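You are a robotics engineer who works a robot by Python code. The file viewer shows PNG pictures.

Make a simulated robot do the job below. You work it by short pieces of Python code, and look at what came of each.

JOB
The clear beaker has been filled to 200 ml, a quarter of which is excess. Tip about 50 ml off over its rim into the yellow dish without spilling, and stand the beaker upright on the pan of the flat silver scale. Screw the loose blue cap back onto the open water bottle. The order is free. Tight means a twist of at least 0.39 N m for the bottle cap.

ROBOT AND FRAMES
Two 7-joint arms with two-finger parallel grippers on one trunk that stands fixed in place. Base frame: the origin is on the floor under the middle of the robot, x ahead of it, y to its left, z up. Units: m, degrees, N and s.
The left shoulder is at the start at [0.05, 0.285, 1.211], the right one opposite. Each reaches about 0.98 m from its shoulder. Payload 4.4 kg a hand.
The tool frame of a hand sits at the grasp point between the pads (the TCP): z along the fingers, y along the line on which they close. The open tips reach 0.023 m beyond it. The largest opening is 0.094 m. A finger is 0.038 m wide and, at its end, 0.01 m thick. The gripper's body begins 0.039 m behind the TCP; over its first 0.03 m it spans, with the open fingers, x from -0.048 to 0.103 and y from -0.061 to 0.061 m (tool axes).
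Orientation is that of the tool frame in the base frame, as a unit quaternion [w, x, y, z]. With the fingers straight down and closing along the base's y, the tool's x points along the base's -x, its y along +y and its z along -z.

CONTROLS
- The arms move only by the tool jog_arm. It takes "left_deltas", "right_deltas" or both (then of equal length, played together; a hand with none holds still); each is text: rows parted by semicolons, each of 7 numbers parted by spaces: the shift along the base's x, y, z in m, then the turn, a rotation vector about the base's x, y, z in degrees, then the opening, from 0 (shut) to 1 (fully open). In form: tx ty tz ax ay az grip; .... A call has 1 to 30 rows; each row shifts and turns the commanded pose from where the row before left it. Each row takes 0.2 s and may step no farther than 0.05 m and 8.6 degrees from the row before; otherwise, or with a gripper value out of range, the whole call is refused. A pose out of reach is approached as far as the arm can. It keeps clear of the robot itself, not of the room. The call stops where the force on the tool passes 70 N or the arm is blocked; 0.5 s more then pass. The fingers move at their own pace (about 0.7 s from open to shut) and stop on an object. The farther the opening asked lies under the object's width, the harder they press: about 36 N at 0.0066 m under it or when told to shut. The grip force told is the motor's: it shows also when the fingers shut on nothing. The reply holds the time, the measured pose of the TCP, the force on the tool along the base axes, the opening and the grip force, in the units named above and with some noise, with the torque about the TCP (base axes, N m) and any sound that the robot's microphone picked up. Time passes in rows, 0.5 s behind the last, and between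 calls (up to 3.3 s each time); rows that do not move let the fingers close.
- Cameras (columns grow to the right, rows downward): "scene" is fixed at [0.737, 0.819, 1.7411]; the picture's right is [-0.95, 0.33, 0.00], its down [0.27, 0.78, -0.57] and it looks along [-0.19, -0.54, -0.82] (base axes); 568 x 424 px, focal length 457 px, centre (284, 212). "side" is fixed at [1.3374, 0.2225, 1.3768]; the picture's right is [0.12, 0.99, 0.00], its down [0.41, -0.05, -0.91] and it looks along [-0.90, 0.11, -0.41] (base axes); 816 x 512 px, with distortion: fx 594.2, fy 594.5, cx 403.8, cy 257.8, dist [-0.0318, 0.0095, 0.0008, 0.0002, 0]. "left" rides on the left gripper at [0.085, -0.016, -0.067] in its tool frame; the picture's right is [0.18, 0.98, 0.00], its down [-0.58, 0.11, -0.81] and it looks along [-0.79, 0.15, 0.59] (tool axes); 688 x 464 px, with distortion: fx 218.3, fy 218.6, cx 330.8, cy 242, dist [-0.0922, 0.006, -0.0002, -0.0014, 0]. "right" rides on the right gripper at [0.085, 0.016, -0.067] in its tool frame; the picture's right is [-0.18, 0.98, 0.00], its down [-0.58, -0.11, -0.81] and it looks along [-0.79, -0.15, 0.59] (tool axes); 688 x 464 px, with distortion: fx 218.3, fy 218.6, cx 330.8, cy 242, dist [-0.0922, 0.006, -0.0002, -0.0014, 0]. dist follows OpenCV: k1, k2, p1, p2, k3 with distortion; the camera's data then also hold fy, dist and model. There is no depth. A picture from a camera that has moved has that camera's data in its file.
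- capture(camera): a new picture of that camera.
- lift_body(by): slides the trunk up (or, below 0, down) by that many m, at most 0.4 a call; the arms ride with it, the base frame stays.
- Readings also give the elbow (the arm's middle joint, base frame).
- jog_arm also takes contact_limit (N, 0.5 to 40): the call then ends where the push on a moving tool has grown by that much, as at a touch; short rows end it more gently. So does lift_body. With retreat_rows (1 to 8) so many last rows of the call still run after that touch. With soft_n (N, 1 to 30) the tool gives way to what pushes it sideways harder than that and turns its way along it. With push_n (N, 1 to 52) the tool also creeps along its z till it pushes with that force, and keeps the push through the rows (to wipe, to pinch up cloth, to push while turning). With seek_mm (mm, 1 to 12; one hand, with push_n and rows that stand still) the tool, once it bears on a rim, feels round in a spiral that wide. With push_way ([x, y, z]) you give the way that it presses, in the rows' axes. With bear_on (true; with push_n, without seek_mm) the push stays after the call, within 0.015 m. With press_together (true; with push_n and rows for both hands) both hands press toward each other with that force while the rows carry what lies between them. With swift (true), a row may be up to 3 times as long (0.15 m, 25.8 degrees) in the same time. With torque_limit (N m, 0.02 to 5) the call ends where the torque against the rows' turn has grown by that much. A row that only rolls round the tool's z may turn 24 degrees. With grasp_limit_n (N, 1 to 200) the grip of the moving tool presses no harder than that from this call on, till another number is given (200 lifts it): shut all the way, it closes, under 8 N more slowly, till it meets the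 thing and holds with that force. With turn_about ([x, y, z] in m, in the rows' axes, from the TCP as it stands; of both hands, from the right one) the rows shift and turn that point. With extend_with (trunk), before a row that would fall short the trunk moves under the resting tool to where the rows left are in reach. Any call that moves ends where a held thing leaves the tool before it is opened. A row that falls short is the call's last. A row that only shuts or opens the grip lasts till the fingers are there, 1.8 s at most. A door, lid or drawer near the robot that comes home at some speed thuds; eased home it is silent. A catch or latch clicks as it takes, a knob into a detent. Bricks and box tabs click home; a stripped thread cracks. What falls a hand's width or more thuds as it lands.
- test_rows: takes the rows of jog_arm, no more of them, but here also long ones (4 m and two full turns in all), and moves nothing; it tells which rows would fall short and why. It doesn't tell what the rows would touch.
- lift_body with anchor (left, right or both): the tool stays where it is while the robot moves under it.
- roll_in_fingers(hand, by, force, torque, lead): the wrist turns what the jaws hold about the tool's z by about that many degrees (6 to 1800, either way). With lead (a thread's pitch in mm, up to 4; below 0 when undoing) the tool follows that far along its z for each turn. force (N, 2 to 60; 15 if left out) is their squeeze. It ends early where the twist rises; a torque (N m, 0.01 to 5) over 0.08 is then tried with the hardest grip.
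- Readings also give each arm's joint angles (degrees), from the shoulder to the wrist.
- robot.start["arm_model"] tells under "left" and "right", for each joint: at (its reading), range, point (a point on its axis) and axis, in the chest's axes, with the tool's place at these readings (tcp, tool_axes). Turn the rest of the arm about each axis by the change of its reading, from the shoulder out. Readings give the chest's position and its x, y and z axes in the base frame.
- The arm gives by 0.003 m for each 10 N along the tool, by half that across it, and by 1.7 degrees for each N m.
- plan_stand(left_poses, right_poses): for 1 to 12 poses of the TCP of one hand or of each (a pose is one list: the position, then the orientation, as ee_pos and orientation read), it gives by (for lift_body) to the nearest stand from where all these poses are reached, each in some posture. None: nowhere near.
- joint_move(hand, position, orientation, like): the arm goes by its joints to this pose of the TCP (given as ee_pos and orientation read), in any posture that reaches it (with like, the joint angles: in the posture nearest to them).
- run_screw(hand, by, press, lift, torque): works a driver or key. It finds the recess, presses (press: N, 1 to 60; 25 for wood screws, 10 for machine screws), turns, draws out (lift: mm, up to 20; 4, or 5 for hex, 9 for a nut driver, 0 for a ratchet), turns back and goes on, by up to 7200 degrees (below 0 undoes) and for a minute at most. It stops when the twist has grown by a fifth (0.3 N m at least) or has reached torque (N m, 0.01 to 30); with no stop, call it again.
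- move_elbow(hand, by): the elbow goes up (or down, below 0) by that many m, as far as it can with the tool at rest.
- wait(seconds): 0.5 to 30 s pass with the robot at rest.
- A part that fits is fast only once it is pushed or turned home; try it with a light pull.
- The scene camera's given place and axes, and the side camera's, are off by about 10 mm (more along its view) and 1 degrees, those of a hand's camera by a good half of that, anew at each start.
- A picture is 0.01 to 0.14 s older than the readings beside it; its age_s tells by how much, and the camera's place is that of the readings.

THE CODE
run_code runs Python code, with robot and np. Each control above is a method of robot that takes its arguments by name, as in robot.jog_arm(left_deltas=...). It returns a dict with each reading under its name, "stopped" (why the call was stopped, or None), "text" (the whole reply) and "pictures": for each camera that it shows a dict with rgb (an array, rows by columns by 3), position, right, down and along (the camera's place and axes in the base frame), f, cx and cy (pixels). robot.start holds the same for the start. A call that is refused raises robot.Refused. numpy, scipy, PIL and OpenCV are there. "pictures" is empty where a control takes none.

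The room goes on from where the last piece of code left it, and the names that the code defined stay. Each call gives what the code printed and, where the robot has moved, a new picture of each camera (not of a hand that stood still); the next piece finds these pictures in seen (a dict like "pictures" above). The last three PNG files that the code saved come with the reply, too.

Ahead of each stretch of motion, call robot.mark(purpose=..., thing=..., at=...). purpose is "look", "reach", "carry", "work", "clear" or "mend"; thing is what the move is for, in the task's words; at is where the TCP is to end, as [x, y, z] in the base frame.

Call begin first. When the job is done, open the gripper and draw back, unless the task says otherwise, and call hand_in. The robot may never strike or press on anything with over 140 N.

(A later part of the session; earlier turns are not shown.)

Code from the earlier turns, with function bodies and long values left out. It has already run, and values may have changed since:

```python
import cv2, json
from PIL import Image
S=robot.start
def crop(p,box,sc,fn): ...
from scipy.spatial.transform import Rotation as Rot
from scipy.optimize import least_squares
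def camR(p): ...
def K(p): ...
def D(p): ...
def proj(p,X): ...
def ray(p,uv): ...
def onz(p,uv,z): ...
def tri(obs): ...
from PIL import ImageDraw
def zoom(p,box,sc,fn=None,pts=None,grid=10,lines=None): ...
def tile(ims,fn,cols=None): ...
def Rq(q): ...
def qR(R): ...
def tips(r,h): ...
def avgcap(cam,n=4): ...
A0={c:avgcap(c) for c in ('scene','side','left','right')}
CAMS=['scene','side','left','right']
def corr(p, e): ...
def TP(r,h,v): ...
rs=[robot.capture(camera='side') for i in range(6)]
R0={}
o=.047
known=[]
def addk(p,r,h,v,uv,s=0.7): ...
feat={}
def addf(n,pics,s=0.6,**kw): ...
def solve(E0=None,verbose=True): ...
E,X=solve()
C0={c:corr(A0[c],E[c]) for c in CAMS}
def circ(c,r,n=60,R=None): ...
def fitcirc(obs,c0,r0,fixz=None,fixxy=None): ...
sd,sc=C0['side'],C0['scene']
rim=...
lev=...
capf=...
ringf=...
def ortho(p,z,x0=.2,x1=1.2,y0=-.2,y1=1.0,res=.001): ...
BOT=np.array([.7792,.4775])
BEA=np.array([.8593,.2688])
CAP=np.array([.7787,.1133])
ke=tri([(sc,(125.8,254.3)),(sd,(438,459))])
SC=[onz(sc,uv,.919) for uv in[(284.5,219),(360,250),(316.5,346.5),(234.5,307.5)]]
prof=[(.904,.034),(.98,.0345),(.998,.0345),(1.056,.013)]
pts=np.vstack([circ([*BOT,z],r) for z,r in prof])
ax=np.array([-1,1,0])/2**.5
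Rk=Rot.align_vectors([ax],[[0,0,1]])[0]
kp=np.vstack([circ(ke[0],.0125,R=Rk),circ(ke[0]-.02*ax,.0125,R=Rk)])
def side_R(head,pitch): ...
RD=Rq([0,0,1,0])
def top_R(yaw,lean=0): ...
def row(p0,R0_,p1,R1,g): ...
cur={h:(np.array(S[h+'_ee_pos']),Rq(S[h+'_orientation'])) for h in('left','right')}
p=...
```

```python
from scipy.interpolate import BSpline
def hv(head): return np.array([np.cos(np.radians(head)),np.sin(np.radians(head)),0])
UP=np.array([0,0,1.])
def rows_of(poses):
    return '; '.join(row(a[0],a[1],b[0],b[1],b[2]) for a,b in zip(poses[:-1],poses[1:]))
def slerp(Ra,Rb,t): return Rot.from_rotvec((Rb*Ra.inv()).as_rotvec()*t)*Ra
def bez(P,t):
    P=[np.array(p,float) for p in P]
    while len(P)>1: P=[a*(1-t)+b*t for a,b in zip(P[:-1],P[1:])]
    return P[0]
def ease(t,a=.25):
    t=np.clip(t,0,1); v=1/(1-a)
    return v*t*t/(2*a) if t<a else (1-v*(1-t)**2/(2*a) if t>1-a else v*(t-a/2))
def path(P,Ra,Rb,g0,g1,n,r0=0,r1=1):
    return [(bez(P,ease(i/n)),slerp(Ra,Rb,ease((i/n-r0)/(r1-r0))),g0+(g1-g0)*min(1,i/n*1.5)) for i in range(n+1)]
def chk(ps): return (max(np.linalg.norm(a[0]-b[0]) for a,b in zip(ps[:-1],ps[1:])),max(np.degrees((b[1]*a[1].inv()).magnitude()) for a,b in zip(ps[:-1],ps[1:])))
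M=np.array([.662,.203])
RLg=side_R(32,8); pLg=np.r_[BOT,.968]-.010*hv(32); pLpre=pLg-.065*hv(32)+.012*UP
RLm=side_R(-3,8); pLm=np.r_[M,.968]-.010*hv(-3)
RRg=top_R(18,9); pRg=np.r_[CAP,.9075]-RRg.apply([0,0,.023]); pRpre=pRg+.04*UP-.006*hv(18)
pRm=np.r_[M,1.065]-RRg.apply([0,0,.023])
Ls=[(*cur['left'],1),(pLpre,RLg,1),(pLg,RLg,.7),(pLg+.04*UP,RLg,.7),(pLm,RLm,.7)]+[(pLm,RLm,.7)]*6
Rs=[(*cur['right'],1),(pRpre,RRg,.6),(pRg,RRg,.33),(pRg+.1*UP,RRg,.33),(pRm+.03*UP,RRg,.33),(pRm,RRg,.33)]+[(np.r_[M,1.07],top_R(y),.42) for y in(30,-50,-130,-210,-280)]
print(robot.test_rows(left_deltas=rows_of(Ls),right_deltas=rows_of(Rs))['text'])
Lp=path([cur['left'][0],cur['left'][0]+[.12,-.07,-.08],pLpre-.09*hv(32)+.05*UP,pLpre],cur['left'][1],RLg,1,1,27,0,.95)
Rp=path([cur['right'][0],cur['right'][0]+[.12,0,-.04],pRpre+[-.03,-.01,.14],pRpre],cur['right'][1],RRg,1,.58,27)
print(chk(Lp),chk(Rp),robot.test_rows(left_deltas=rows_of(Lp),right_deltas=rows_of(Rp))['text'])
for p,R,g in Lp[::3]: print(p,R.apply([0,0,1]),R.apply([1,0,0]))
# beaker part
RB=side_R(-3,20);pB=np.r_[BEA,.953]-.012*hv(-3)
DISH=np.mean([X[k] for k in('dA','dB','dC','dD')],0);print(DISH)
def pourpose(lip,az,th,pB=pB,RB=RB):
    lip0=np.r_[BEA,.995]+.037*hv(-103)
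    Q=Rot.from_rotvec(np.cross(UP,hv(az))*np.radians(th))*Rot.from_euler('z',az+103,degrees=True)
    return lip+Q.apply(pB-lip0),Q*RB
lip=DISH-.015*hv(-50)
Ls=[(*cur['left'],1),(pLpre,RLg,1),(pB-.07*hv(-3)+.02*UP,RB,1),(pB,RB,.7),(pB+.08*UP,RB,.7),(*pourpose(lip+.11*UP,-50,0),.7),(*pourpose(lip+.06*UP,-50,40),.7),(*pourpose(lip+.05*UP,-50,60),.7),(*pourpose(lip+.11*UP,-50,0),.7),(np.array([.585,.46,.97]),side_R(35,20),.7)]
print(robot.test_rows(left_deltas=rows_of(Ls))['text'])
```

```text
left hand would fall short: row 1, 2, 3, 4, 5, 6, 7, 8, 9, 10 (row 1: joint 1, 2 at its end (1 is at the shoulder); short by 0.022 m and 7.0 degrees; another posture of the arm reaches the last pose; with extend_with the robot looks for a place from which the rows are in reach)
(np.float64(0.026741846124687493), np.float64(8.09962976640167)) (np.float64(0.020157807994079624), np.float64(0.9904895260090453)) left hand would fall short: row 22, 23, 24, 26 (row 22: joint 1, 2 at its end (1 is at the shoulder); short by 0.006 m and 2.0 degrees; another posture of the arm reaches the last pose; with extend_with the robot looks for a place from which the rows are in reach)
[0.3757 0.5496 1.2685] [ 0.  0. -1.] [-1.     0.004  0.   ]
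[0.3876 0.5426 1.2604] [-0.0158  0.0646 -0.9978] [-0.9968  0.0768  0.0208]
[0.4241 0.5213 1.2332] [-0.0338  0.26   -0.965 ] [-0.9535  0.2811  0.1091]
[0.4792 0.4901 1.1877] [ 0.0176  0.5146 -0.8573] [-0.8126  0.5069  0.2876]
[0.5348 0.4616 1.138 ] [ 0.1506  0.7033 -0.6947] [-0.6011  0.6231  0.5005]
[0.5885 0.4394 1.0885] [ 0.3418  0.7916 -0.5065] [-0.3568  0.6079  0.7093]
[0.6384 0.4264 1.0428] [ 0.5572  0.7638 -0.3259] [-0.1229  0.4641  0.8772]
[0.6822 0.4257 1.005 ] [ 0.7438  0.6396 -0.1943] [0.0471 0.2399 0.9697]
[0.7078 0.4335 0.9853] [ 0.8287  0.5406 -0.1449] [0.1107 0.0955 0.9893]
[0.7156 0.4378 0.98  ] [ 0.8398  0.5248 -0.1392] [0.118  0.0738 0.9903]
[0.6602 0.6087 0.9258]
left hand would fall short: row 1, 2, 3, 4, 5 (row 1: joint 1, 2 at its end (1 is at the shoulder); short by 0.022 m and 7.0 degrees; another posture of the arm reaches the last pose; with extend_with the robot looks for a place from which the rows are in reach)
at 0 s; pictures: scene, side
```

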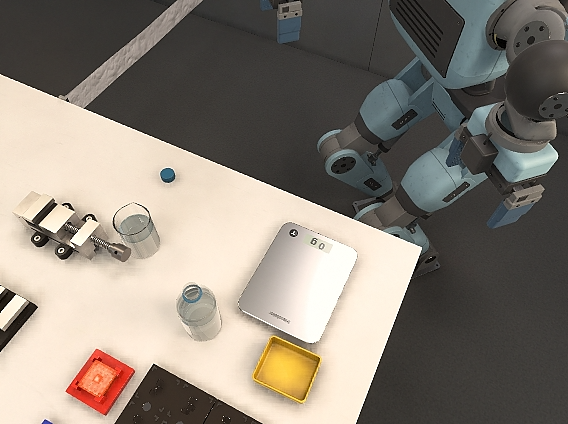

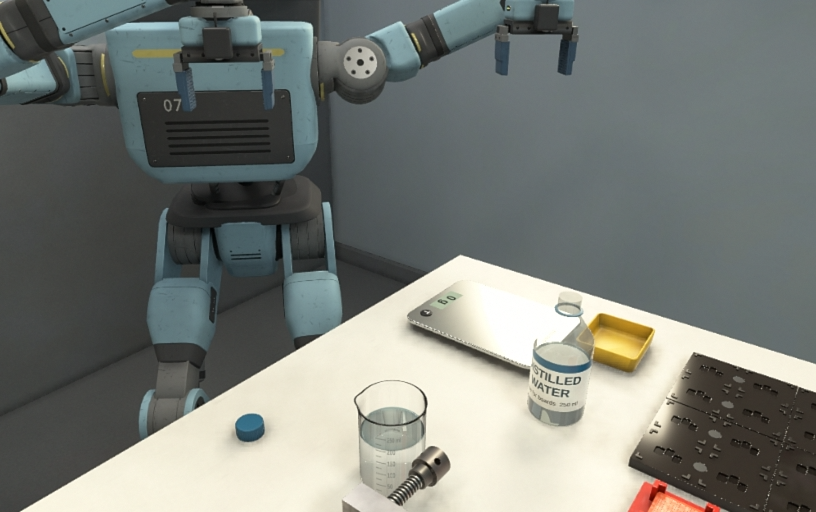

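```python
AM=S['arm_model'];CH=np.array(S['chest position'])
def fk(h,q,ch=CH):
    m=AM[h];R=Rot.identity();t=np.zeros(3);pts=[]
    for a,p,ax,qi in zip(m['at'],m['point'],m['axis'],q):
        p=np.array(p);ax=np.array(ax)/np.linalg.norm(ax);pts.append(R.apply(p)+t+ch)
        Ri=Rot.from_rotvec(ax*np.radians(qi-a)); t=R.apply(p-Ri.apply(p))+t; R=R*Ri
    return R.apply(m['tcp'])+t+ch,R*Rot.from_matrix(np.array(m['tool_axes']).T),np.array(pts)
def ik(h,p,R,q0,ez=None,w=1e-5):
    lo,hi=np.array(AM[h]['range']).T
    def res(q):
        a,b,pts=fk(h,q); o=list(a-p)+list(.3*(b*R.inv()).as_rotvec())+list(w*(q-np.array(q0)))
        if ez is not None:o.append(.05*(pts[3][2]-ez))
        return o
    r=least_squares(res,np.clip(q0,lo+1,hi-1),bounds=(lo,hi)); return r.x,np.linalg.norm(r.fun[:6])
q0=np.array(S['left_joint angles'])
for ez in(1.3,1.22,1.15,1.08):
    print('elbow z',ez);q=np.array([80,50,-70,80,30,-50,-70.])
    for n,(p,R) in [('pre',(pLpre,RLg)),('g',(pLg,RLg)),('m',(pLm,RLm)),('g',(pLg,RLg)),('bpre',(pB-.07*hv(-3)+.02*UP,RB)),('b',(pB,RB)),('p0',pourpose(lip+.11*UP,-50,0)),('p60',pourpose(lip+.05*UP,-50,58)),('sc',(np.array([.585,.46,.97]),side_R(35,20)))]:
        q,e=ik('left',p,R,q,ez);print(' ',n,np.round(q),round(e,4),fk('left',q)[2][3])
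        if n=='pre' and ez==1.15: qpre=q
for t in np.linspace(0,1,11):
    a,b,pts=fk('left',q0+(qpre-q0)*t);print(a,b.apply([0,0,1]),pts[3],pts[5])
```

```text
elbow z 1.3
  pre [ 107.   39. -147.   97.    9.  -76.  -44.] 0.0 [0.3746 0.5404 1.2911]
  g [ 103.   37. -147.   85.    9.  -67.  -43.] 0.0 [0.3886 0.5266 1.2742]
  m [ 106.   26. -146.  111.   -8.  -75.  -40.] 0.0 [0.4234 0.457  1.2999]
  g [ 103.   37. -147.   85.    9.  -67.  -43.] 0.0 [0.3886 0.5266 1.2742]
  bpre [ 106.   30. -143.   91.    0.  -43.  -47.] 0.0 [0.4106 0.4824 1.3   ]
  b [ 102.   21. -147.   75.   -0.  -35.  -39.] 0.0 [0.4404 0.4257 1.2795]
  p0 [ 115.   66. -147.  101.   16.  -70.  -59.] 0.0 [0.2219 0.6639 1.275 ]
  p60 [ 107.   60. -147.   97.    9.  -90. -104.] 0.0 [0.266  0.6429 1.2599]
  sc [ 111.   55. -147.  118.   10.  -80.  -51.] 0.0 [0.2884 0.6237 1.286 ]
elbow z 1.22
  pre [  94.   49. -126.   97.   -0.  -77.  -58.] 0.0 [0.34   0.5897 1.2192]
  g [  94.   44. -129.   85.    2.  -68.  -55.] 0.0 [0.3608 0.5684 1.2199]
  m [  93.   37. -128.  111.  -14.  -72.  -56.] 0.0 [0.3949 0.5256 1.22  ]
  g [  94.   44. -129.   85.    2.  -68.  -55.] 0.0 [0.3608 0.5684 1.2199]
  bpre [  93.   39. -121.   91.    2.  -44.  -69.] 0.0 [0.3857 0.5383 1.2202]
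  b [  93.   30. -126.   75.    2.  -35.  -61.] 0.0 [0.4223 0.4804 1.2198]
  p0 [  98.   72. -122.  101.   12.  -72.  -69.] 0.0 [0.1949 0.6801 1.2202]
  p60 [  97.   65. -131.   97.    2.  -91. -112.] 0.0 [0.2394 0.6607 1.2202]
  sc [  96.   64. -126.  118.    5.  -82.  -63.] 0.0 [0.2519 0.6542 1.2197]
elbow z 1.15
  pre [  78.   53. -102.   97.   -7.  -77.  -70.] 0.0 [0.3101 0.6099 1.1497]
  g [  79.   50. -104.   85.   -6.  -68.  -68.] 0.0 [0.3301 0.5928 1.15  ]
  m [  80.   43. -111.  111.  -18.  -68.  -69.] 0.0 [0.3651 0.5568 1.1499]
  g [  79.   50. -104.   85.   -6.  -68.  -68.] 0.0 [0.3302 0.5928 1.1501]
  bpre [  80.   43. -100.   91.    3.  -44.  -85.] 0.0 [0.3636 0.5586 1.1502]
  b [  81.   35. -104.   75.    4.  -36.  -82.] 0.0 [0.4007 0.5089 1.1499]
  p0 [ 61.  74. -78. 101.   6. -74. -80.] 0.0 [0.169  0.6842 1.151 ]
  p60 [  68.   70.  -94.   97.   -8.  -90. -124.] 0.0 [0.2014 0.6729 1.1499]
  sc [ 70.  68. -96. 118.   0. -83. -74.] 0.0 [0.2175 0.6661 1.1496]
elbow z 1.08
  pre [ 60.  53. -78.  97. -14. -75. -82.] 0.0 [0.2826 0.6101 1.0803]
  g [ 62.  50. -79.  85. -14. -66. -80.] 0.0 [0.3035 0.594  1.08  ]
  m [ 65.  45. -92. 111. -20. -65. -81.] 0.0 [0.3319 0.5681 1.0798]
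  g [ 62.  50. -79.  85. -14. -66. -80.] 0.0 [0.3036 0.594  1.0802]
  bpre [  65.   43.  -80.   91.    4.  -45. -101.] 0.0 [0.3413 0.5586 1.0802]
  b [  68.   35.  -82.   75.    5.  -37. -101.] 0.0 [0.3787 0.5121 1.08  ]
  p0 [ 33.  69. -42. 101.   1. -74. -92.] 0.0 [0.1509 0.6722 1.0808]
  p60 [  40.   67.  -57.   97.  -18.  -88. -135.] 0.0 [0.1726 0.6655 1.08  ]
  sc [ 43.  66. -64. 118.  -4. -82. -86.] 0.0 [0.187  0.6604 1.0795]
[0.3753 0.5496 1.2687] [ 0.0007  0.0007 -1.    ] [-0.0018  0.6711  1.3712] [0.3752 0.5495 1.4307]
[0.3973 0.5965 1.2192] [ 0.0508  0.0673 -0.9964] [0.0054 0.6875 1.3267] [0.3891 0.5856 1.3806]
[0.4217 0.6301 1.1658] [ 0.0837  0.1491 -0.9853] [0.0207 0.6987 1.2838] [0.4081 0.606  1.3255]
[0.4497 0.6494 1.1128] [ 0.1111  0.2435 -0.9635] [0.0433 0.7047 1.2441] [0.4317 0.61   1.2689]
[0.4822 0.6546 1.064 ] [ 0.1464  0.3472 -0.9263] [0.0725 0.7054 1.2092] [0.4584 0.5984 1.2141]
[0.519  0.6465 1.023 ] [ 0.202   0.4539 -0.8679] [0.1071 0.7009 1.1802] [0.4863 0.5729 1.1636]
[0.5595 0.6259 0.9922] [ 0.2871  0.5525 -0.7825] [0.1457 0.6914 1.1583] [0.5129 0.5364 1.119 ]
[0.602  0.5939 0.9731] [ 0.4044  0.6272 -0.6656] [0.1869 0.6773 1.1441] [0.5365 0.4923 1.081 ]
[0.6443 0.5511 0.9658] [ 0.5475  0.659  -0.5157] [0.229  0.6587 1.1379] [0.5556 0.4443 1.0494]
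[0.6833 0.4985 0.9689] [ 0.7006  0.6293 -0.3365] [0.2706 0.6361 1.1399] [0.5698 0.3966 1.0235]
[0.7156 0.4378 0.98  ] [ 0.8398  0.5248 -0.1392] [0.3101 0.6099 1.1497] [0.5796 0.3527 1.0026]
at 0 s; pictures: none, as the robot has not moved
```

```python
pLpre=pLg-.085*hv(32)+.04*UP
qpre,e=ik('left',pLpre,RLg,qpre,1.19);print(qpre,e,pLpre)
a0=cur['left'][0];u=(pLpre-a0)/np.linalg.norm(pLpre-a0)
HP=np.array([[x,y,.023] for x in(-.019,.019) for y in(-.057,.057)]+[[x,y,z] for x in(-.048,.103) for y in(-.061,.061) for z in(-.039,-.085)])
for t in np.linspace(0,1,11):
    a,b,pts=fk('left',q0+(qpre-q0)*t);v=a-a0;H=a+b.apply(HP)
    print(a,'dev %.3f'%np.linalg.norm(v-u*(v@u)),'low %.3f'%H[:,2].min(),'bottle %.3f'%np.linalg.norm(H[:,:2]-BOT,axis=1).min())
```

```text
[  86.8657   53.5642 -111.5518  102.1164   -2.8581  -79.926   -67.8574] 2.3681287326674373e-07 [0.6986 0.4272 1.008 ]
[0.3753 0.5496 1.2687] dev 0.000 low 1.246 bottle 0.356
[0.3936 0.5942 1.2176] dev 0.063 low 1.190 bottle 0.349
[0.4156 0.6238 1.1634] dev 0.114 low 1.132 bottle 0.341
[0.4425 0.6381 1.1105] dev 0.151 low 1.074 bottle 0.329
[0.4746 0.6382 1.0633] dev 0.173 low 1.021 bottle 0.286
[0.5113 0.6254 1.0253] dev 0.179 low 0.977 bottle 0.236
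[0.5513 0.6017 0.9987] dev 0.169 low 0.946 bottle 0.185
[0.5926 0.5685 0.9846] dev 0.144 low 0.931 bottle 0.138
[0.6329 0.5273 0.9828] dev 0.105 low 0.933 bottle 0.090
[0.6692 0.4796 0.9915] dev 0.056 low 0.946 bottle 0.054
[0.6986 0.4272 1.008 ] dev 0.000 low 0.966 bottle 0.090
at 0 s; pictures: none, as the robot has not moved
```

```python
pLpre=pLg-.125*hv(32)+.095*UP
qpre,e=ik('left',pLpre,RLg,qpre,1.2);print(qpre,e,pLpre)
u=(pLpre-a0)/np.linalg.norm(pLpre-a0);lows=[];devs=[];bd=[]
for t in np.linspace(0,1,21):
    a,b,pts=fk('left',q0+(qpre-q0)*t);v=a-a0;H=a+b.apply(HP)
    devs.append(np.linalg.norm(v-u*(v@u)));lows.append(H[:,2].min());bd.append(np.linalg.norm(H[:,:2]-BOT,axis=1).min())
print(max(devs),min(lows),min(bd))
LOG=[]
def show(r):
    LOG.append(r);print(r['text']);return r
if max(devs)<.195 and min(lows)>.965 and min(bd)>.075:
    robot.mark(purpose='reach',thing='water bottle',at=pLg.tolist())
    r=show(robot.joint_move(hand='left',position=pLpre.tolist(),orientation=[float(v) for v in qR(RLg)],like=qpre.tolist()))
    cur['left']=(pLpre,RLg)
```

```text
[  88.6653   56.7394 -106.6554  111.2201   -0.2874  -85.5173  -74.186 ] 3.7699638962366097e-07 [0.6647 0.406  1.063 ]
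0.1711363234007487 0.9751487882896552 0.08810004910463741
t: 3.5
left_ee_pos: [0.6655, 0.4055, 1.063]
left_orientation: [-0.18, 0.726, 0.209, 0.63]
left_contact_force: [-0.4, 0.2, 0.2]
left_wrist_torque: [0.05, 0.0, 0.0]
left_opening: 0.0941
left_finger_force: 0.2
left_joint angles: [87.7, 57.0, -105.3, 111.3, -0.5, -85.5, -74.8]
left_elbow: [0.2961, 0.6231, 1.1942]
right_ee_pos: [0.5037, 0.0878, 1.2441]
right_orientation: [0.001, 0.0, 1.0, 0.0]
right_contact_force: [0.4, 0.2, -0.1]
right_wrist_torque: [0.0, -0.02, -0.01]
right_opening: 0.094
right_finger_force: 0.0
right_joint angles: [97.8, 3.2, -71.7, 87.9, -82.5, 108.9, -92.8]
right_elbow: [0.4668, -0.2895, 1.274]
trunk travel left (down, up): [-0.291, 0.273]
chest position: [-0.0002, 0.0005, 1.2116]
chest axes: [[1.0, 0.0, 0.0], [0.0, 1.0, -0.0001], [0.0, 0.0001, 1.0]]
at 3 s; pictures: scene, left, side
```

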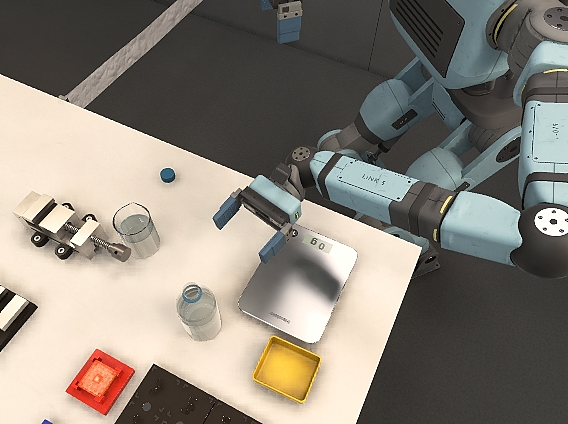

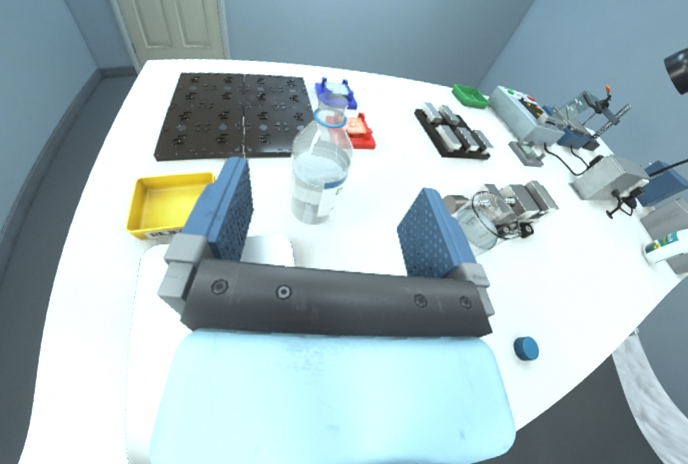

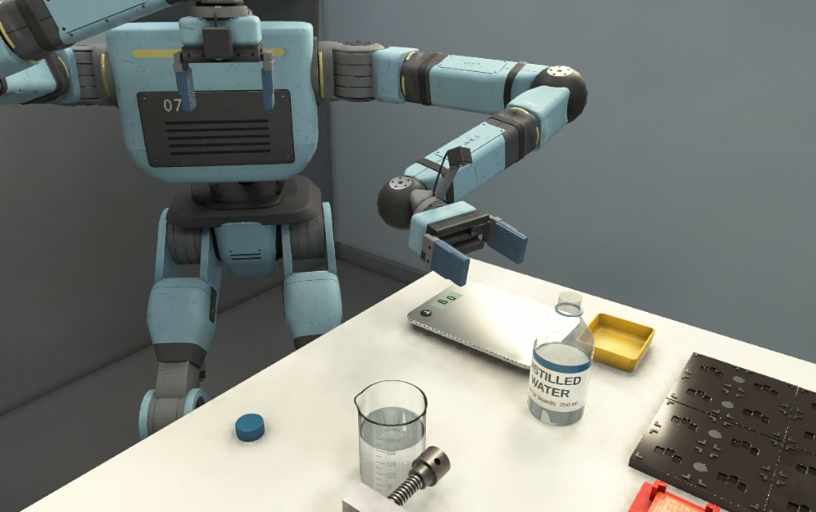

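```python
def grab(cams=CAMS,n=3):
    A={c:avgcap(c,n) for c in cams}
    for c in A:A[c]['name']=c
    return A,{c:corr(A[c],E[c]) for c in A}
A1,C1=grab(['scene','side','left']);r1=r
tile([zoom(C1['side'],(410,135,540,295),6,pts=proj(C1['side'],tips(r1,'left'))),zoom(C1['scene'],(200,160,310,275),8,pts=proj(C1['scene'],tips(r1,'left')))],'a.png')
L=C1['left']
pts=proj(L,np.array([X[k] for k in('ring','cap','dA','dB','dC','dD','spout','rimc','board')]));print(pts)
zoom(L,(110,80,400,250),6,'b.png',pts=pts)
tile([zoom(L,(430,170,560,270),8,pts=np.vstack([pts,proj(L,circ([*BEA,.9953],.035))])),zoom(L,(500,320,560,380),10,pts=proj(L,circ([*CAP,.9172],.0155)))],'c.png')
```

```text
[[329.8411 112.6442]
 [531.7009 347.2597]
 [210.7985 219.3486]
 [127.3663 227.7016]
 [137.3338 175.4261]
 [211.2397 170.0838]
 [521.9965 233.8002]
 [497.8726 212.428 ]
 [325.0366 149.5464]]
at 3 s; pictures: a.png, b.png
```

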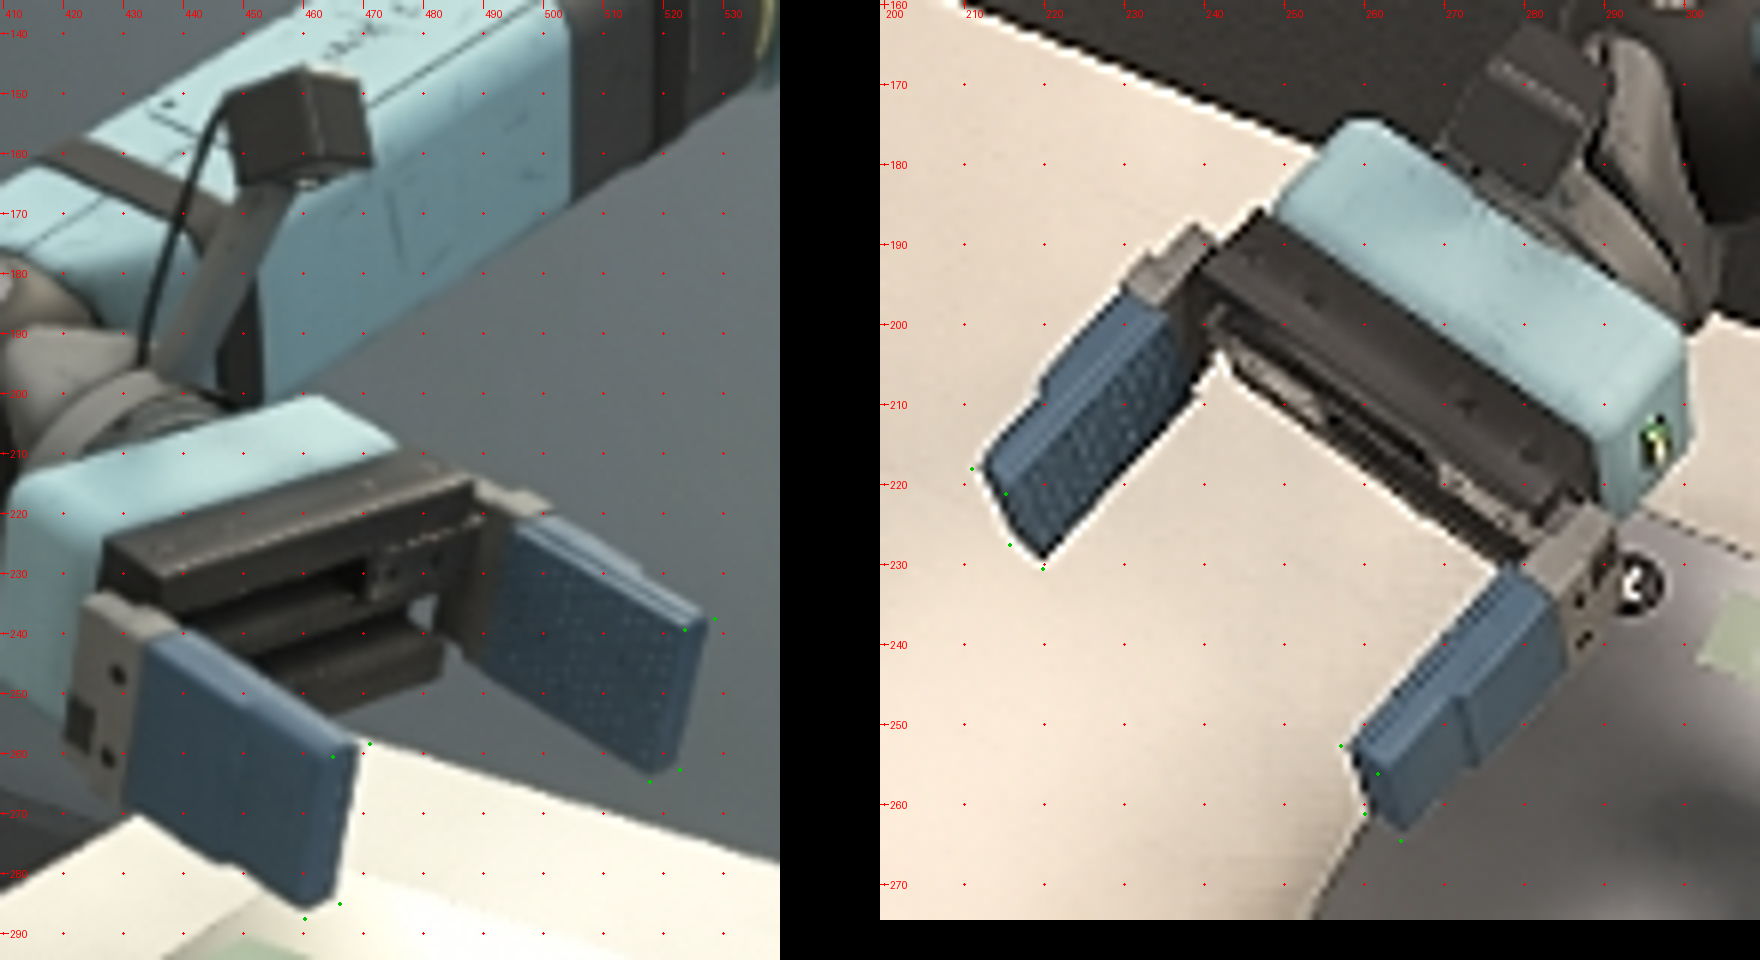

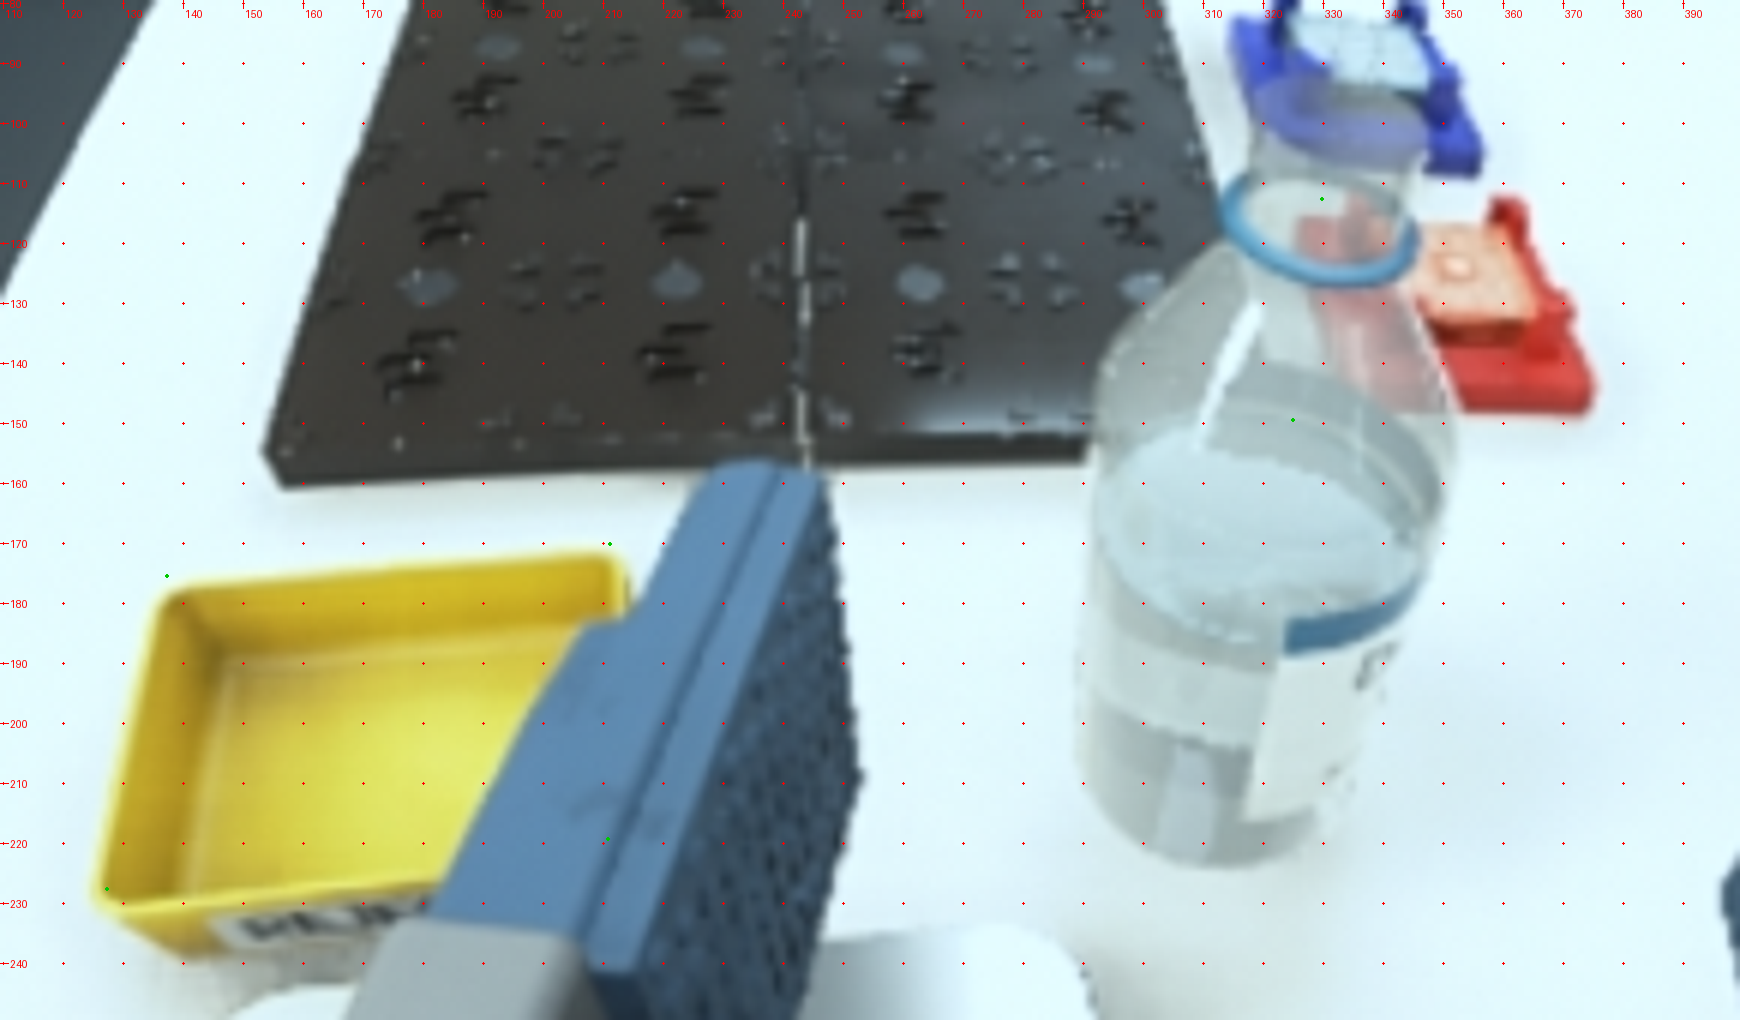

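View /workdir/runs/start0/c.png

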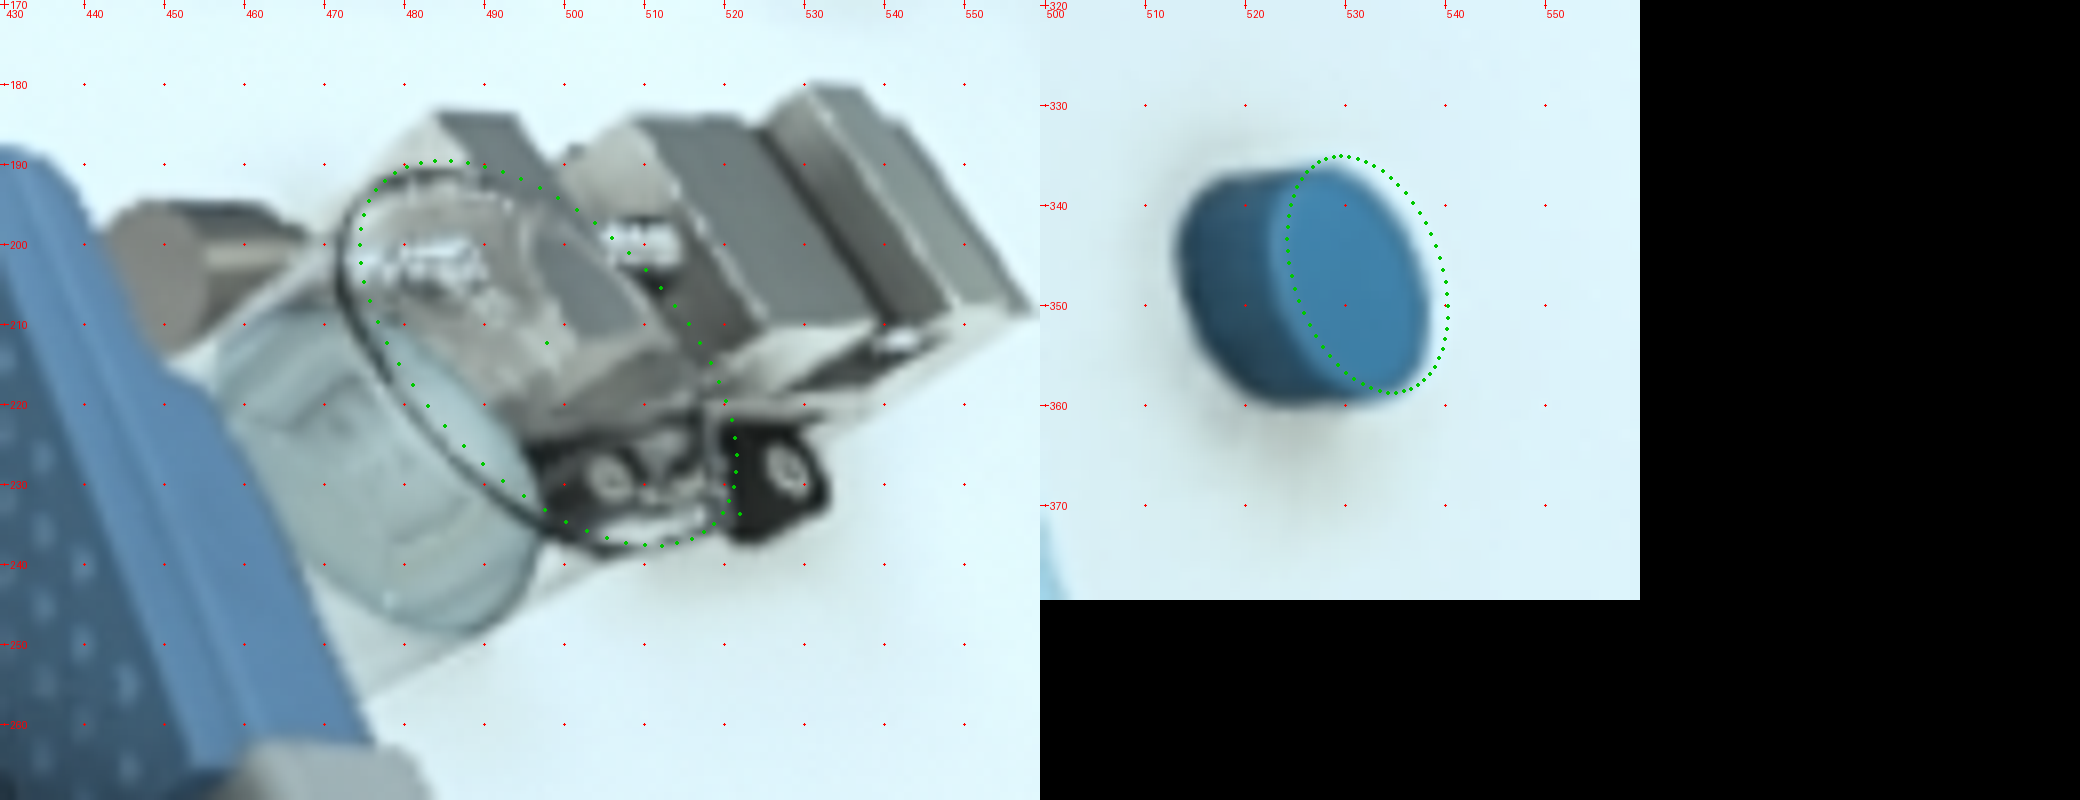

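```python
known2=[]
for p,Xk,uv,s in known:
    h='left' if np.linalg.norm(Xk-R0['left_ee_pos'])<.1 else 'right'
    known2.append((p,R0,h,Rq(R0[h+'_orientation']).inv().apply(Xk-R0[h+'_ee_pos']),uv,s))
def addk(p,r,h,v,uv,s=0.7): known2.append((p,r,h,np.array(v),np.array(uv,float),s))
for v,uv in [((.019,o),(469.3,258.3)),((-.019,o),(465,283.3)),((-.019,o+.01),(459.8,286.2)),((.019,-o-.01),(527.7,237.3)),((-.019,-o),(517.7,263.6)),((-.019,-o-.01),(522,261.5))]: addk(A1['side'],r1,'left',[*v,.023],uv)
for v,uv in [((.019,o+.01),(212,217.3)),((-.019,o),(219.8,229.6)),((.019,-o),(258.2,252.3)),((-.019,-o-.01),(264.7,263.5))]: addk(A1['scene'],r1,'left',[*v,.023],uv)
addf('ring',A1,left=(329.5,116.8));addf('cap',A1,left=(530.3,348));addf('dB',A1,1.5,left=(125.8,230.5));addf('dC',A1,1.5,left=(137,178));addf('dD',A1,1.5,left=(212,171.7));addf('rimc',A1,1,left=(496,213.7))
addf('knobend',A0,1,scene=(125.8,254.3),side=(438,459));addf('knobend',A1,1,left=(449,205))
def solve(verbose=True):
    names=list(feat)
    X0=np.concatenate([tri([(p,uv) for p,uv,s in feat[n]])[0] for n in names])
    def un(x): return dict(zip(CAMS,x[:24].reshape(4,6))),x[24:27],x[27:].reshape(-1,3)
    def kp(r,h,v,T): return TP(r,h,v+[np.sign(v[0])*T[0],np.sign(v[1])*T[1]*(abs(v[1])>r[h+'_opening']/2+.005),T[2]])
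    def res(x):
        E,T,X=un(x);out=[];cache={}
        def C(p):
            if id(p) not in cache: cache[id(p)]=corr(p,E[p['name']])
            return cache[id(p)]
        for p,r,h,v,uv,s in known2: out+=list((proj(C(p),kp(r,h,v,T))[0]-uv)/s)
        for n,Xn in zip(names,X):
            for p,uv,s in feat[n]: out+=list((proj(C(p),Xn)[0]-uv)/s)
        for c in CAMS:
            k=1 if c in('scene','side') else .6
            out+=list(E[c][:3]/(np.array([.007,.007,.012])*k))+list(E[c][3:]/(np.radians(.8)*k))
        return np.array(out+list(T/.001))
    r=least_squares(res,np.r_[np.zeros(27),X0],loss='soft_l1',f_scale=1.5,x_scale=.001)
    E,T,X=un(r.x);X=dict(zip(names,X))
    cov=np.linalg.inv(r.jac.T@r.jac); sd=np.sqrt(np.diag(cov))[27:].reshape(-1,3)
    if verbose:
        for c in CAMS: print(c,E[c][:3]*1000,np.degrees(E[c][3:]))
        print('T',T*1000,[np.round(proj(corr(p,E[p['name']]),kp(r_,h,v,T))[0]-uv,1).tolist() for p,r_,h,v,uv,s in known2])
        for n,s_ in zip(names,sd): print(n,X[n],np.round(s_*1000,1),[np.round(proj(corr(p,E[p['name']]),X[n])[0]-uv,1).tolist() for p,uv,s in feat[n]])
    return E,X
E,X=solve()
```

```text
scene [-7.6234 -3.0701 12.7419] [ 1.286  -0.3329  0.8377]
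side [-1.5262  9.1504  5.7288] [-0.2249 -0.1178  0.2228]
left [-1.6265  5.2126 -3.9129] [ 0.1519 -0.4102 -0.1274]
right [-1.0957  1.5274  4.5089] [-0.5528  0.342  -0.0145]
T [-0.6429  0.2124 -1.0692] [[0.5, -0.2], [0.7, -0.3], [0.3, -0.0], [-0.5, -0.1], [-0.2, 0.1], [-0.5, 0.3], [-0.1, -0.1], [0.3, -0.3], [0.2, -0.2], [-0.3, -0.3], [-0.2, -0.2], [-0.4, -0.2], [0.5, -0.3], [0.4, 0.2], [-0.0, 0.3], [0.6, -0.1], [0.3, -0.7], [0.2, -0.1], [-0.4, 0.2], [0.0, -0.9], [0.5, 0.3], [-0.2, -0.6], [-0.6, 2.2], [1.2, 0.3], [0.6, 0.9], [-1.1, 0.9], [-0.8, 0.8], [1.0, -0.5], [0.7, 0.5], [-0.2, -0.0], [0.4, -0.1], [-0.4, 0.1], [0.5, 0.1], [-0.8, 0.2], [0.0, 0.3], [-1.0, -0.1], [-0.1, 0.4]]
button [0.5578 0.3522 0.9196] [1.  0.7 1.1] [[-0.1, -0.1], [-0.1, 0.0], [0.1, -0.0], [0.2, 0.0]]
zero [0.5139 0.3999 0.9192] [0.9 0.7 1.1] [[-0.1, -0.1], [-0.2, 0.1], [0.2, 0.1], [0.1, -0.1]]
d1 [0.4904 0.4047 0.9195] [1.  0.9 1.3] [[0.3, 0.3], [-0.5, 0.0], [0.1, 0.2]]
d2 [0.5061 0.4207 0.9191] [1.  0.7 1.2] [[-0.0, 0.1], [0.0, -0.1], [-0.0, 0.2], [-0.0, -0.3]]
d3 [0.5482 0.378  0.9186] [1.1 1.  1.3] [[-0.6, -1.3], [0.8, 0.2], [0.0, -0.4]]
d4 [0.5319 0.3618 0.9182] [1.  0.8 1.3] [[0.1, -0.7], [0.2, 0.4], [0.2, 0.0]]
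dA [0.6652 0.5477 0.9241] [1.6 1.3 1.9] [[0.4, -0.4], [-0.3, 1.1], [1.6, 0.4], [-0.3, 0.3]]
dB [0.5975 0.6108 0.9248] [1.4 1.4 1.7] [[-0.4, 0.2], [-1.0, -0.3], [-0.1, -2.3], [1.3, 1.5], [0.5, -0.7]]
dC [0.651  0.67   0.9244] [1.3 1.3 1.5] [[-0.2, -0.5], [-0.1, 0.1], [-0.1, -0.2], [1.2, -0.1], [0.2, -0.5]]
dD [0.7193 0.6064 0.9235] [1.3 1.2 1.4] [[0.2, -0.2], [0.3, -0.0], [-0.8, 0.4], [-0.1, 0.1], [-0.7, 0.2]]
ring [0.7789 0.4774 1.0399] [0.8 0.6 0.6] [[0.0, 0.1], [-0.6, 0.2], [-0.6, -0.5], [0.2, 0.0], [-0.3, -0.8]]
cap [0.7771 0.1132 0.9148] [1.2 0.7 1.1] [[0.5, 0.4], [0.3, 0.3], [-0.1, 0.5], [-0.3, 0.4], [0.2, 0.3]]
corner [0.3112 0.4588 0.9029] [2.5 1.4 2.5] [[0.0, -0.1], [0.1, 0.1]]
spout [0.8505 0.2325 0.9935] [1.5 1.  1.4] [[-0.1, 0.7], [-0.3, -0.2]]
knobhole [0.9045 0.308  0.9547] [1.5 1.  1.5] [[-0.0, 0.2], [-0.1, -0.0]]
board [0.8787 0.5244 0.9096] [1.5 1.2 1.6] [[0.1, 0.2], [-0.0, 0.0], [-0.2, 0.3]]
rimc [0.859  0.2694 0.9928] [1.2 0.9 1. ] [[-0.0, -0.0], [-0.0, -0.0], [-0.1, -0.0]]
knobend [0.8891 0.3116 0.9425] [1.3 1.1 1.2] [[-0.2, 0.3], [-0.7, -0.2], [-0.7, -0.5]]
at 3 s; pictures: none, as the robot has not moved
```

```python
BOT=X['ring'][:2].copy();CAP=X['cap'][:2]+[.0004,0];BEA=np.array([.8588,.2690]);ZT=.900
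pLg=np.r_[BOT,.966]-.009*hv(32)
pRg=np.r_[CAP,.9050]-RRg.apply([0,0,.023]); pRpre=pRg+.028*UP
Lp=path([pLpre,pLpre+.03*hv(32)-.05*UP,pLg-.055*hv(32)+.008*UP,pLg],RLg,RLg,1,1,16)
Rp=path([cur['right'][0],cur['right'][0]+[.12,0,-.05],pRpre+[-.01,0,.12],pRpre],cur['right'][1],RRg,1,.55,16)
t=robot.test_rows(left_deltas=rows_of(Lp),right_deltas=rows_of(Rp))['text'];print(chk(Lp),chk(Rp),t)
def go(L=None,R=None,**kw):
    a={}
    if L is not None:a['left_deltas']=rows_of(L)
    if R is not None:a['right_deltas']=rows_of(R)
    r=show(robot.jog_arm(**a,**kw))
    for h,P in(('left',L),('right',R)):
        if P is not None: cur[h]=(P[-1][0],P[-1][1]) if not r['stopped'] and 'push_n' not in kw else (np.array(r[h+'_ee_pos']),Rq(r[h+'_orientation']))
    return r
if t.startswith('every'):
    robot.mark(purpose='reach',thing='water bottle and blue cap',at=pRg.tolist())
    r=go(Lp,Rp);r2=r
    A2,C2=grab()
    tile([zoom(C2['right'],(260,100,420,260),6,pts=proj(C2['right'],circ([*CAP,.915],.0155))),zoom(C2['side'],(200,350,300,450),9,pts=proj(C2['side'],tips(r,'right')))],'a.png')
```

```text
(np.float64(0.014102051626018125), np.float64(0.0)) (np.float64(0.036709057162140686), np.float64(1.6714510751402596)) every row is in reach
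t: 7.0
left_ee_pos: [0.7706, 0.4719, 0.9658]
left_orientation: [-0.18, 0.726, 0.209, 0.631]
left_contact_force: [-0.6, 0.2, 0.9]
left_wrist_torque: [0.03, -0.02, -0.02]
left_opening: 0.0941
left_finger_force: 0.1
left_joint angles: [81.2, 49.1, -108.1, 84.4, -5.1, -67.7, -66.0]
left_elbow: [0.3363, 0.5894, 1.1584]
right_ee_pos: [0.7751, 0.11, 0.9566]
right_orientation: [0.074, -0.155, 0.985, 0.013]
right_contact_force: [-0.5, -0.4, -1.3]
right_wrist_torque: [0.0, -0.02, 0.0]
right_opening: 0.0508
right_finger_force: 0.1
right_joint angles: [83.5, -15.9, -94.6, 26.4, -94.0, 75.3, -154.6]
right_elbow: [0.4459, -0.1537, 1.1656]
left joints allow a turn about the tool's z of: [130.0, -350.0]
right joints allow a turn about the tool's z of: [320.0, -10.0]
trunk travel left (down, up): [-0.291, 0.273]
chest position: [0.0002, -0.0015, 1.2101]
chest axes: [[1.0, 0.0, 0.0], [0.0, 1.0, 0.0002], [0.0, -0.0002, 1.0]]
at 7 s; pictures: scene, right, left, side, a.png
```

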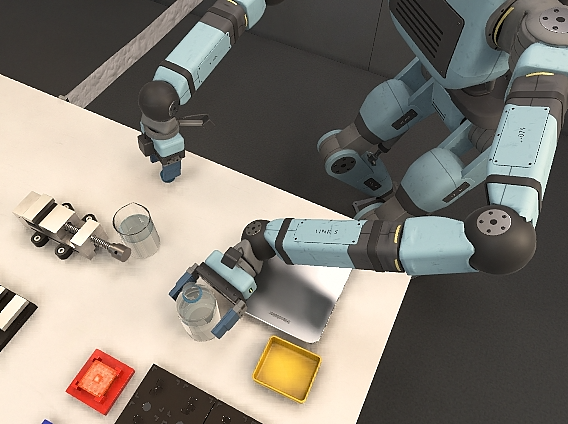

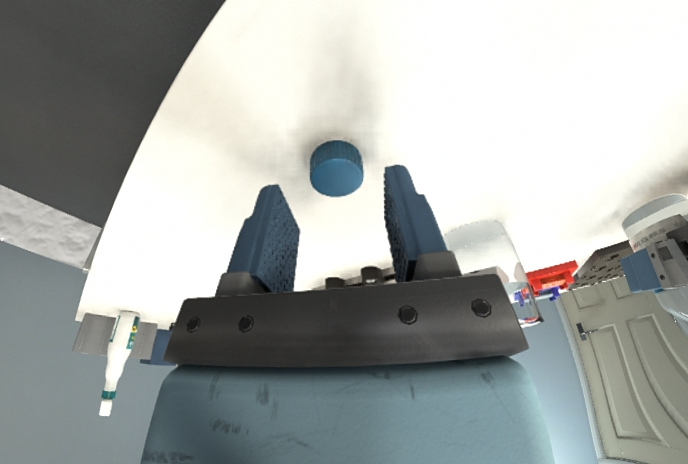

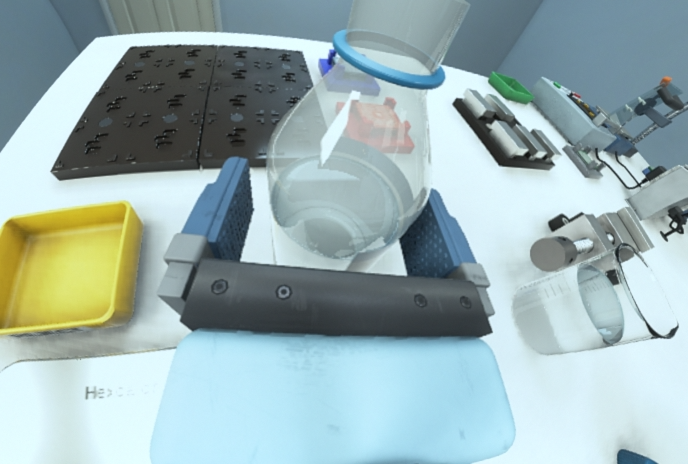

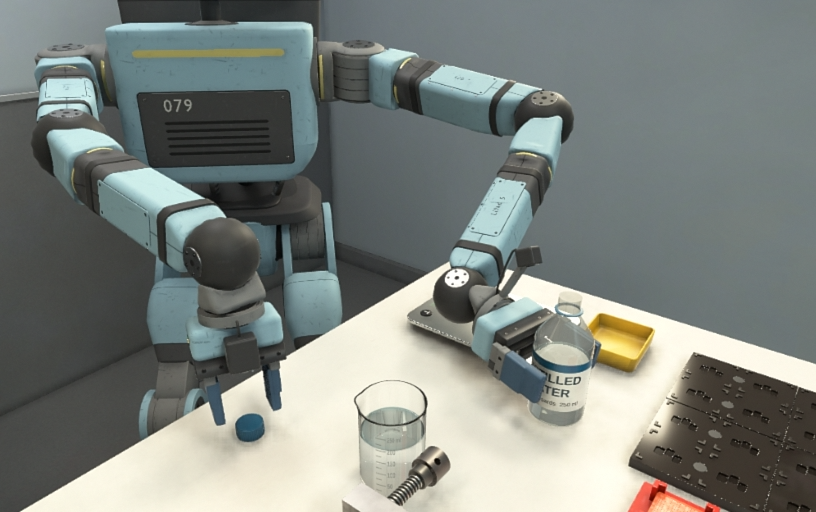

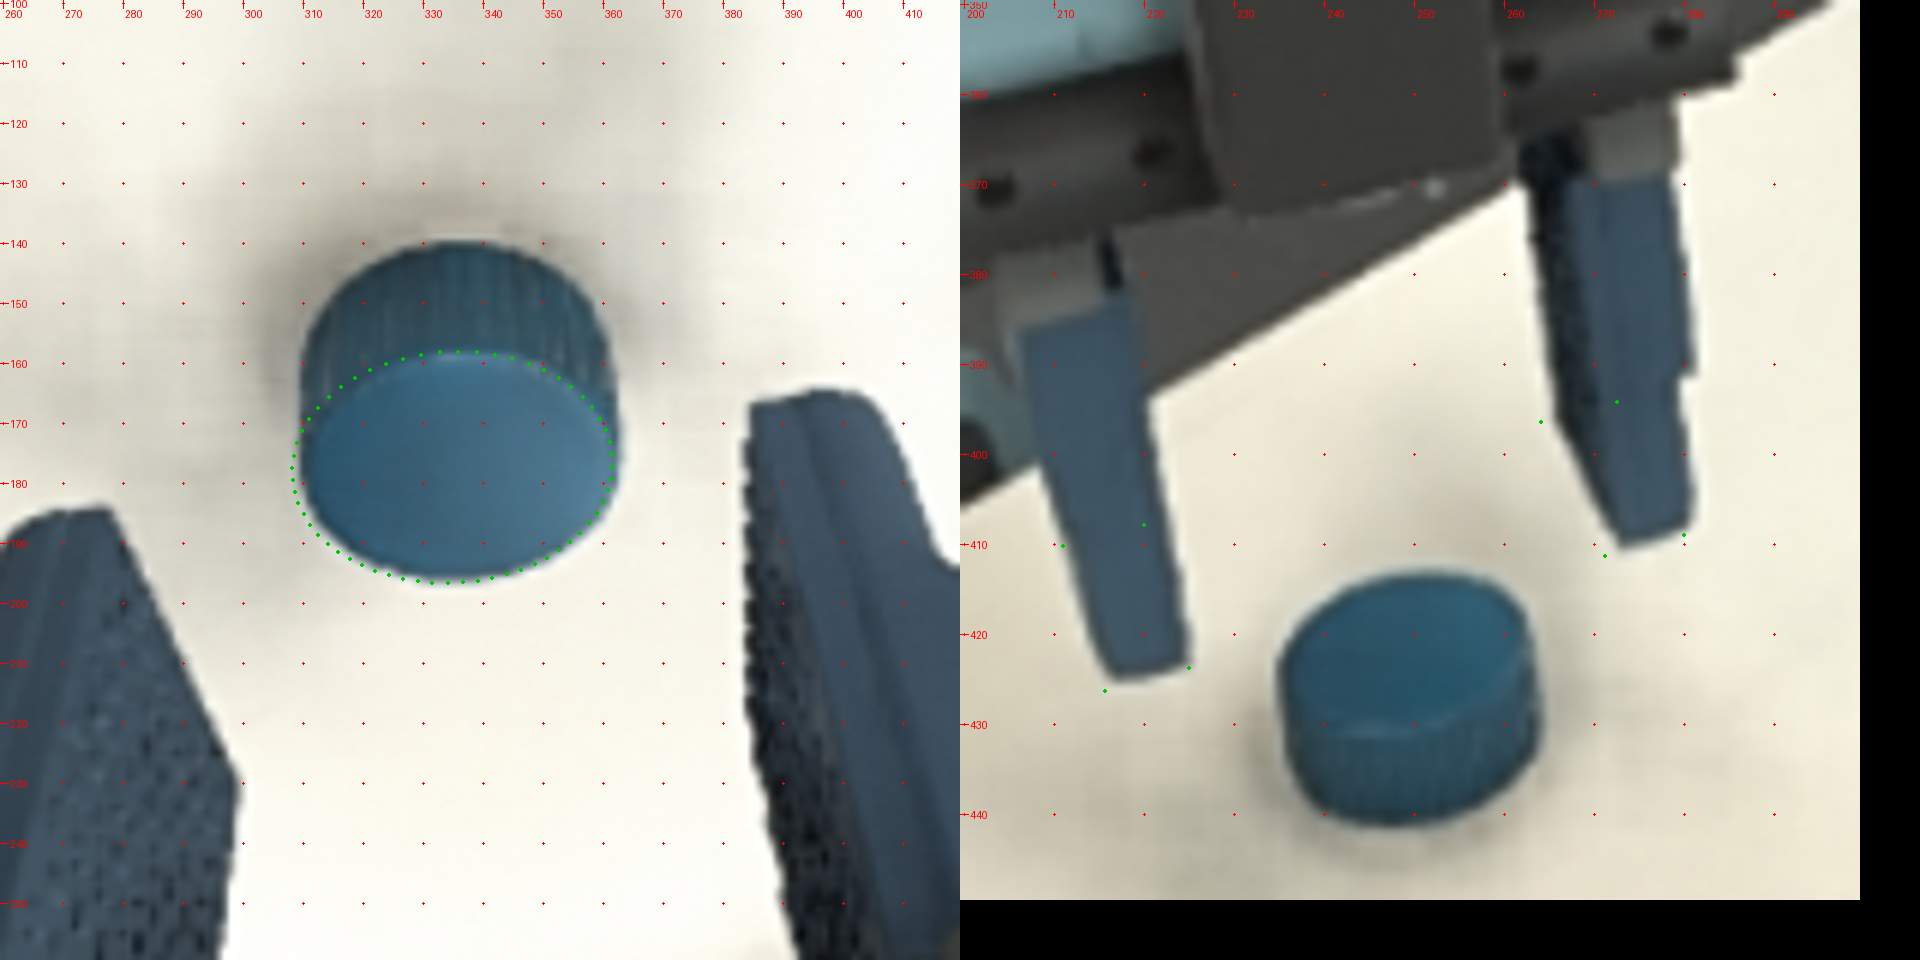

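```python
L=C2['left']
zoom(L,(260,0,500,120),7,'a.png',pts=proj(L,np.vstack([circ([*BOT,1.0385],.0157),circ([*BOT,1.041],.0157),circ([*BOT,1.0566],.0128)])))
zoom(L,(500,190,688,370),7,'b.png',pts=proj(L,np.vstack([circ([*BEA,.9932],.0351),circ([*BEA,.960],.0328),circ([*BEA,.902],.034),[X['spout']],circ(X['knobend'],.0125,R=Rk)])))
```

```text
at 7 s; pictures: a.png, b.png
```

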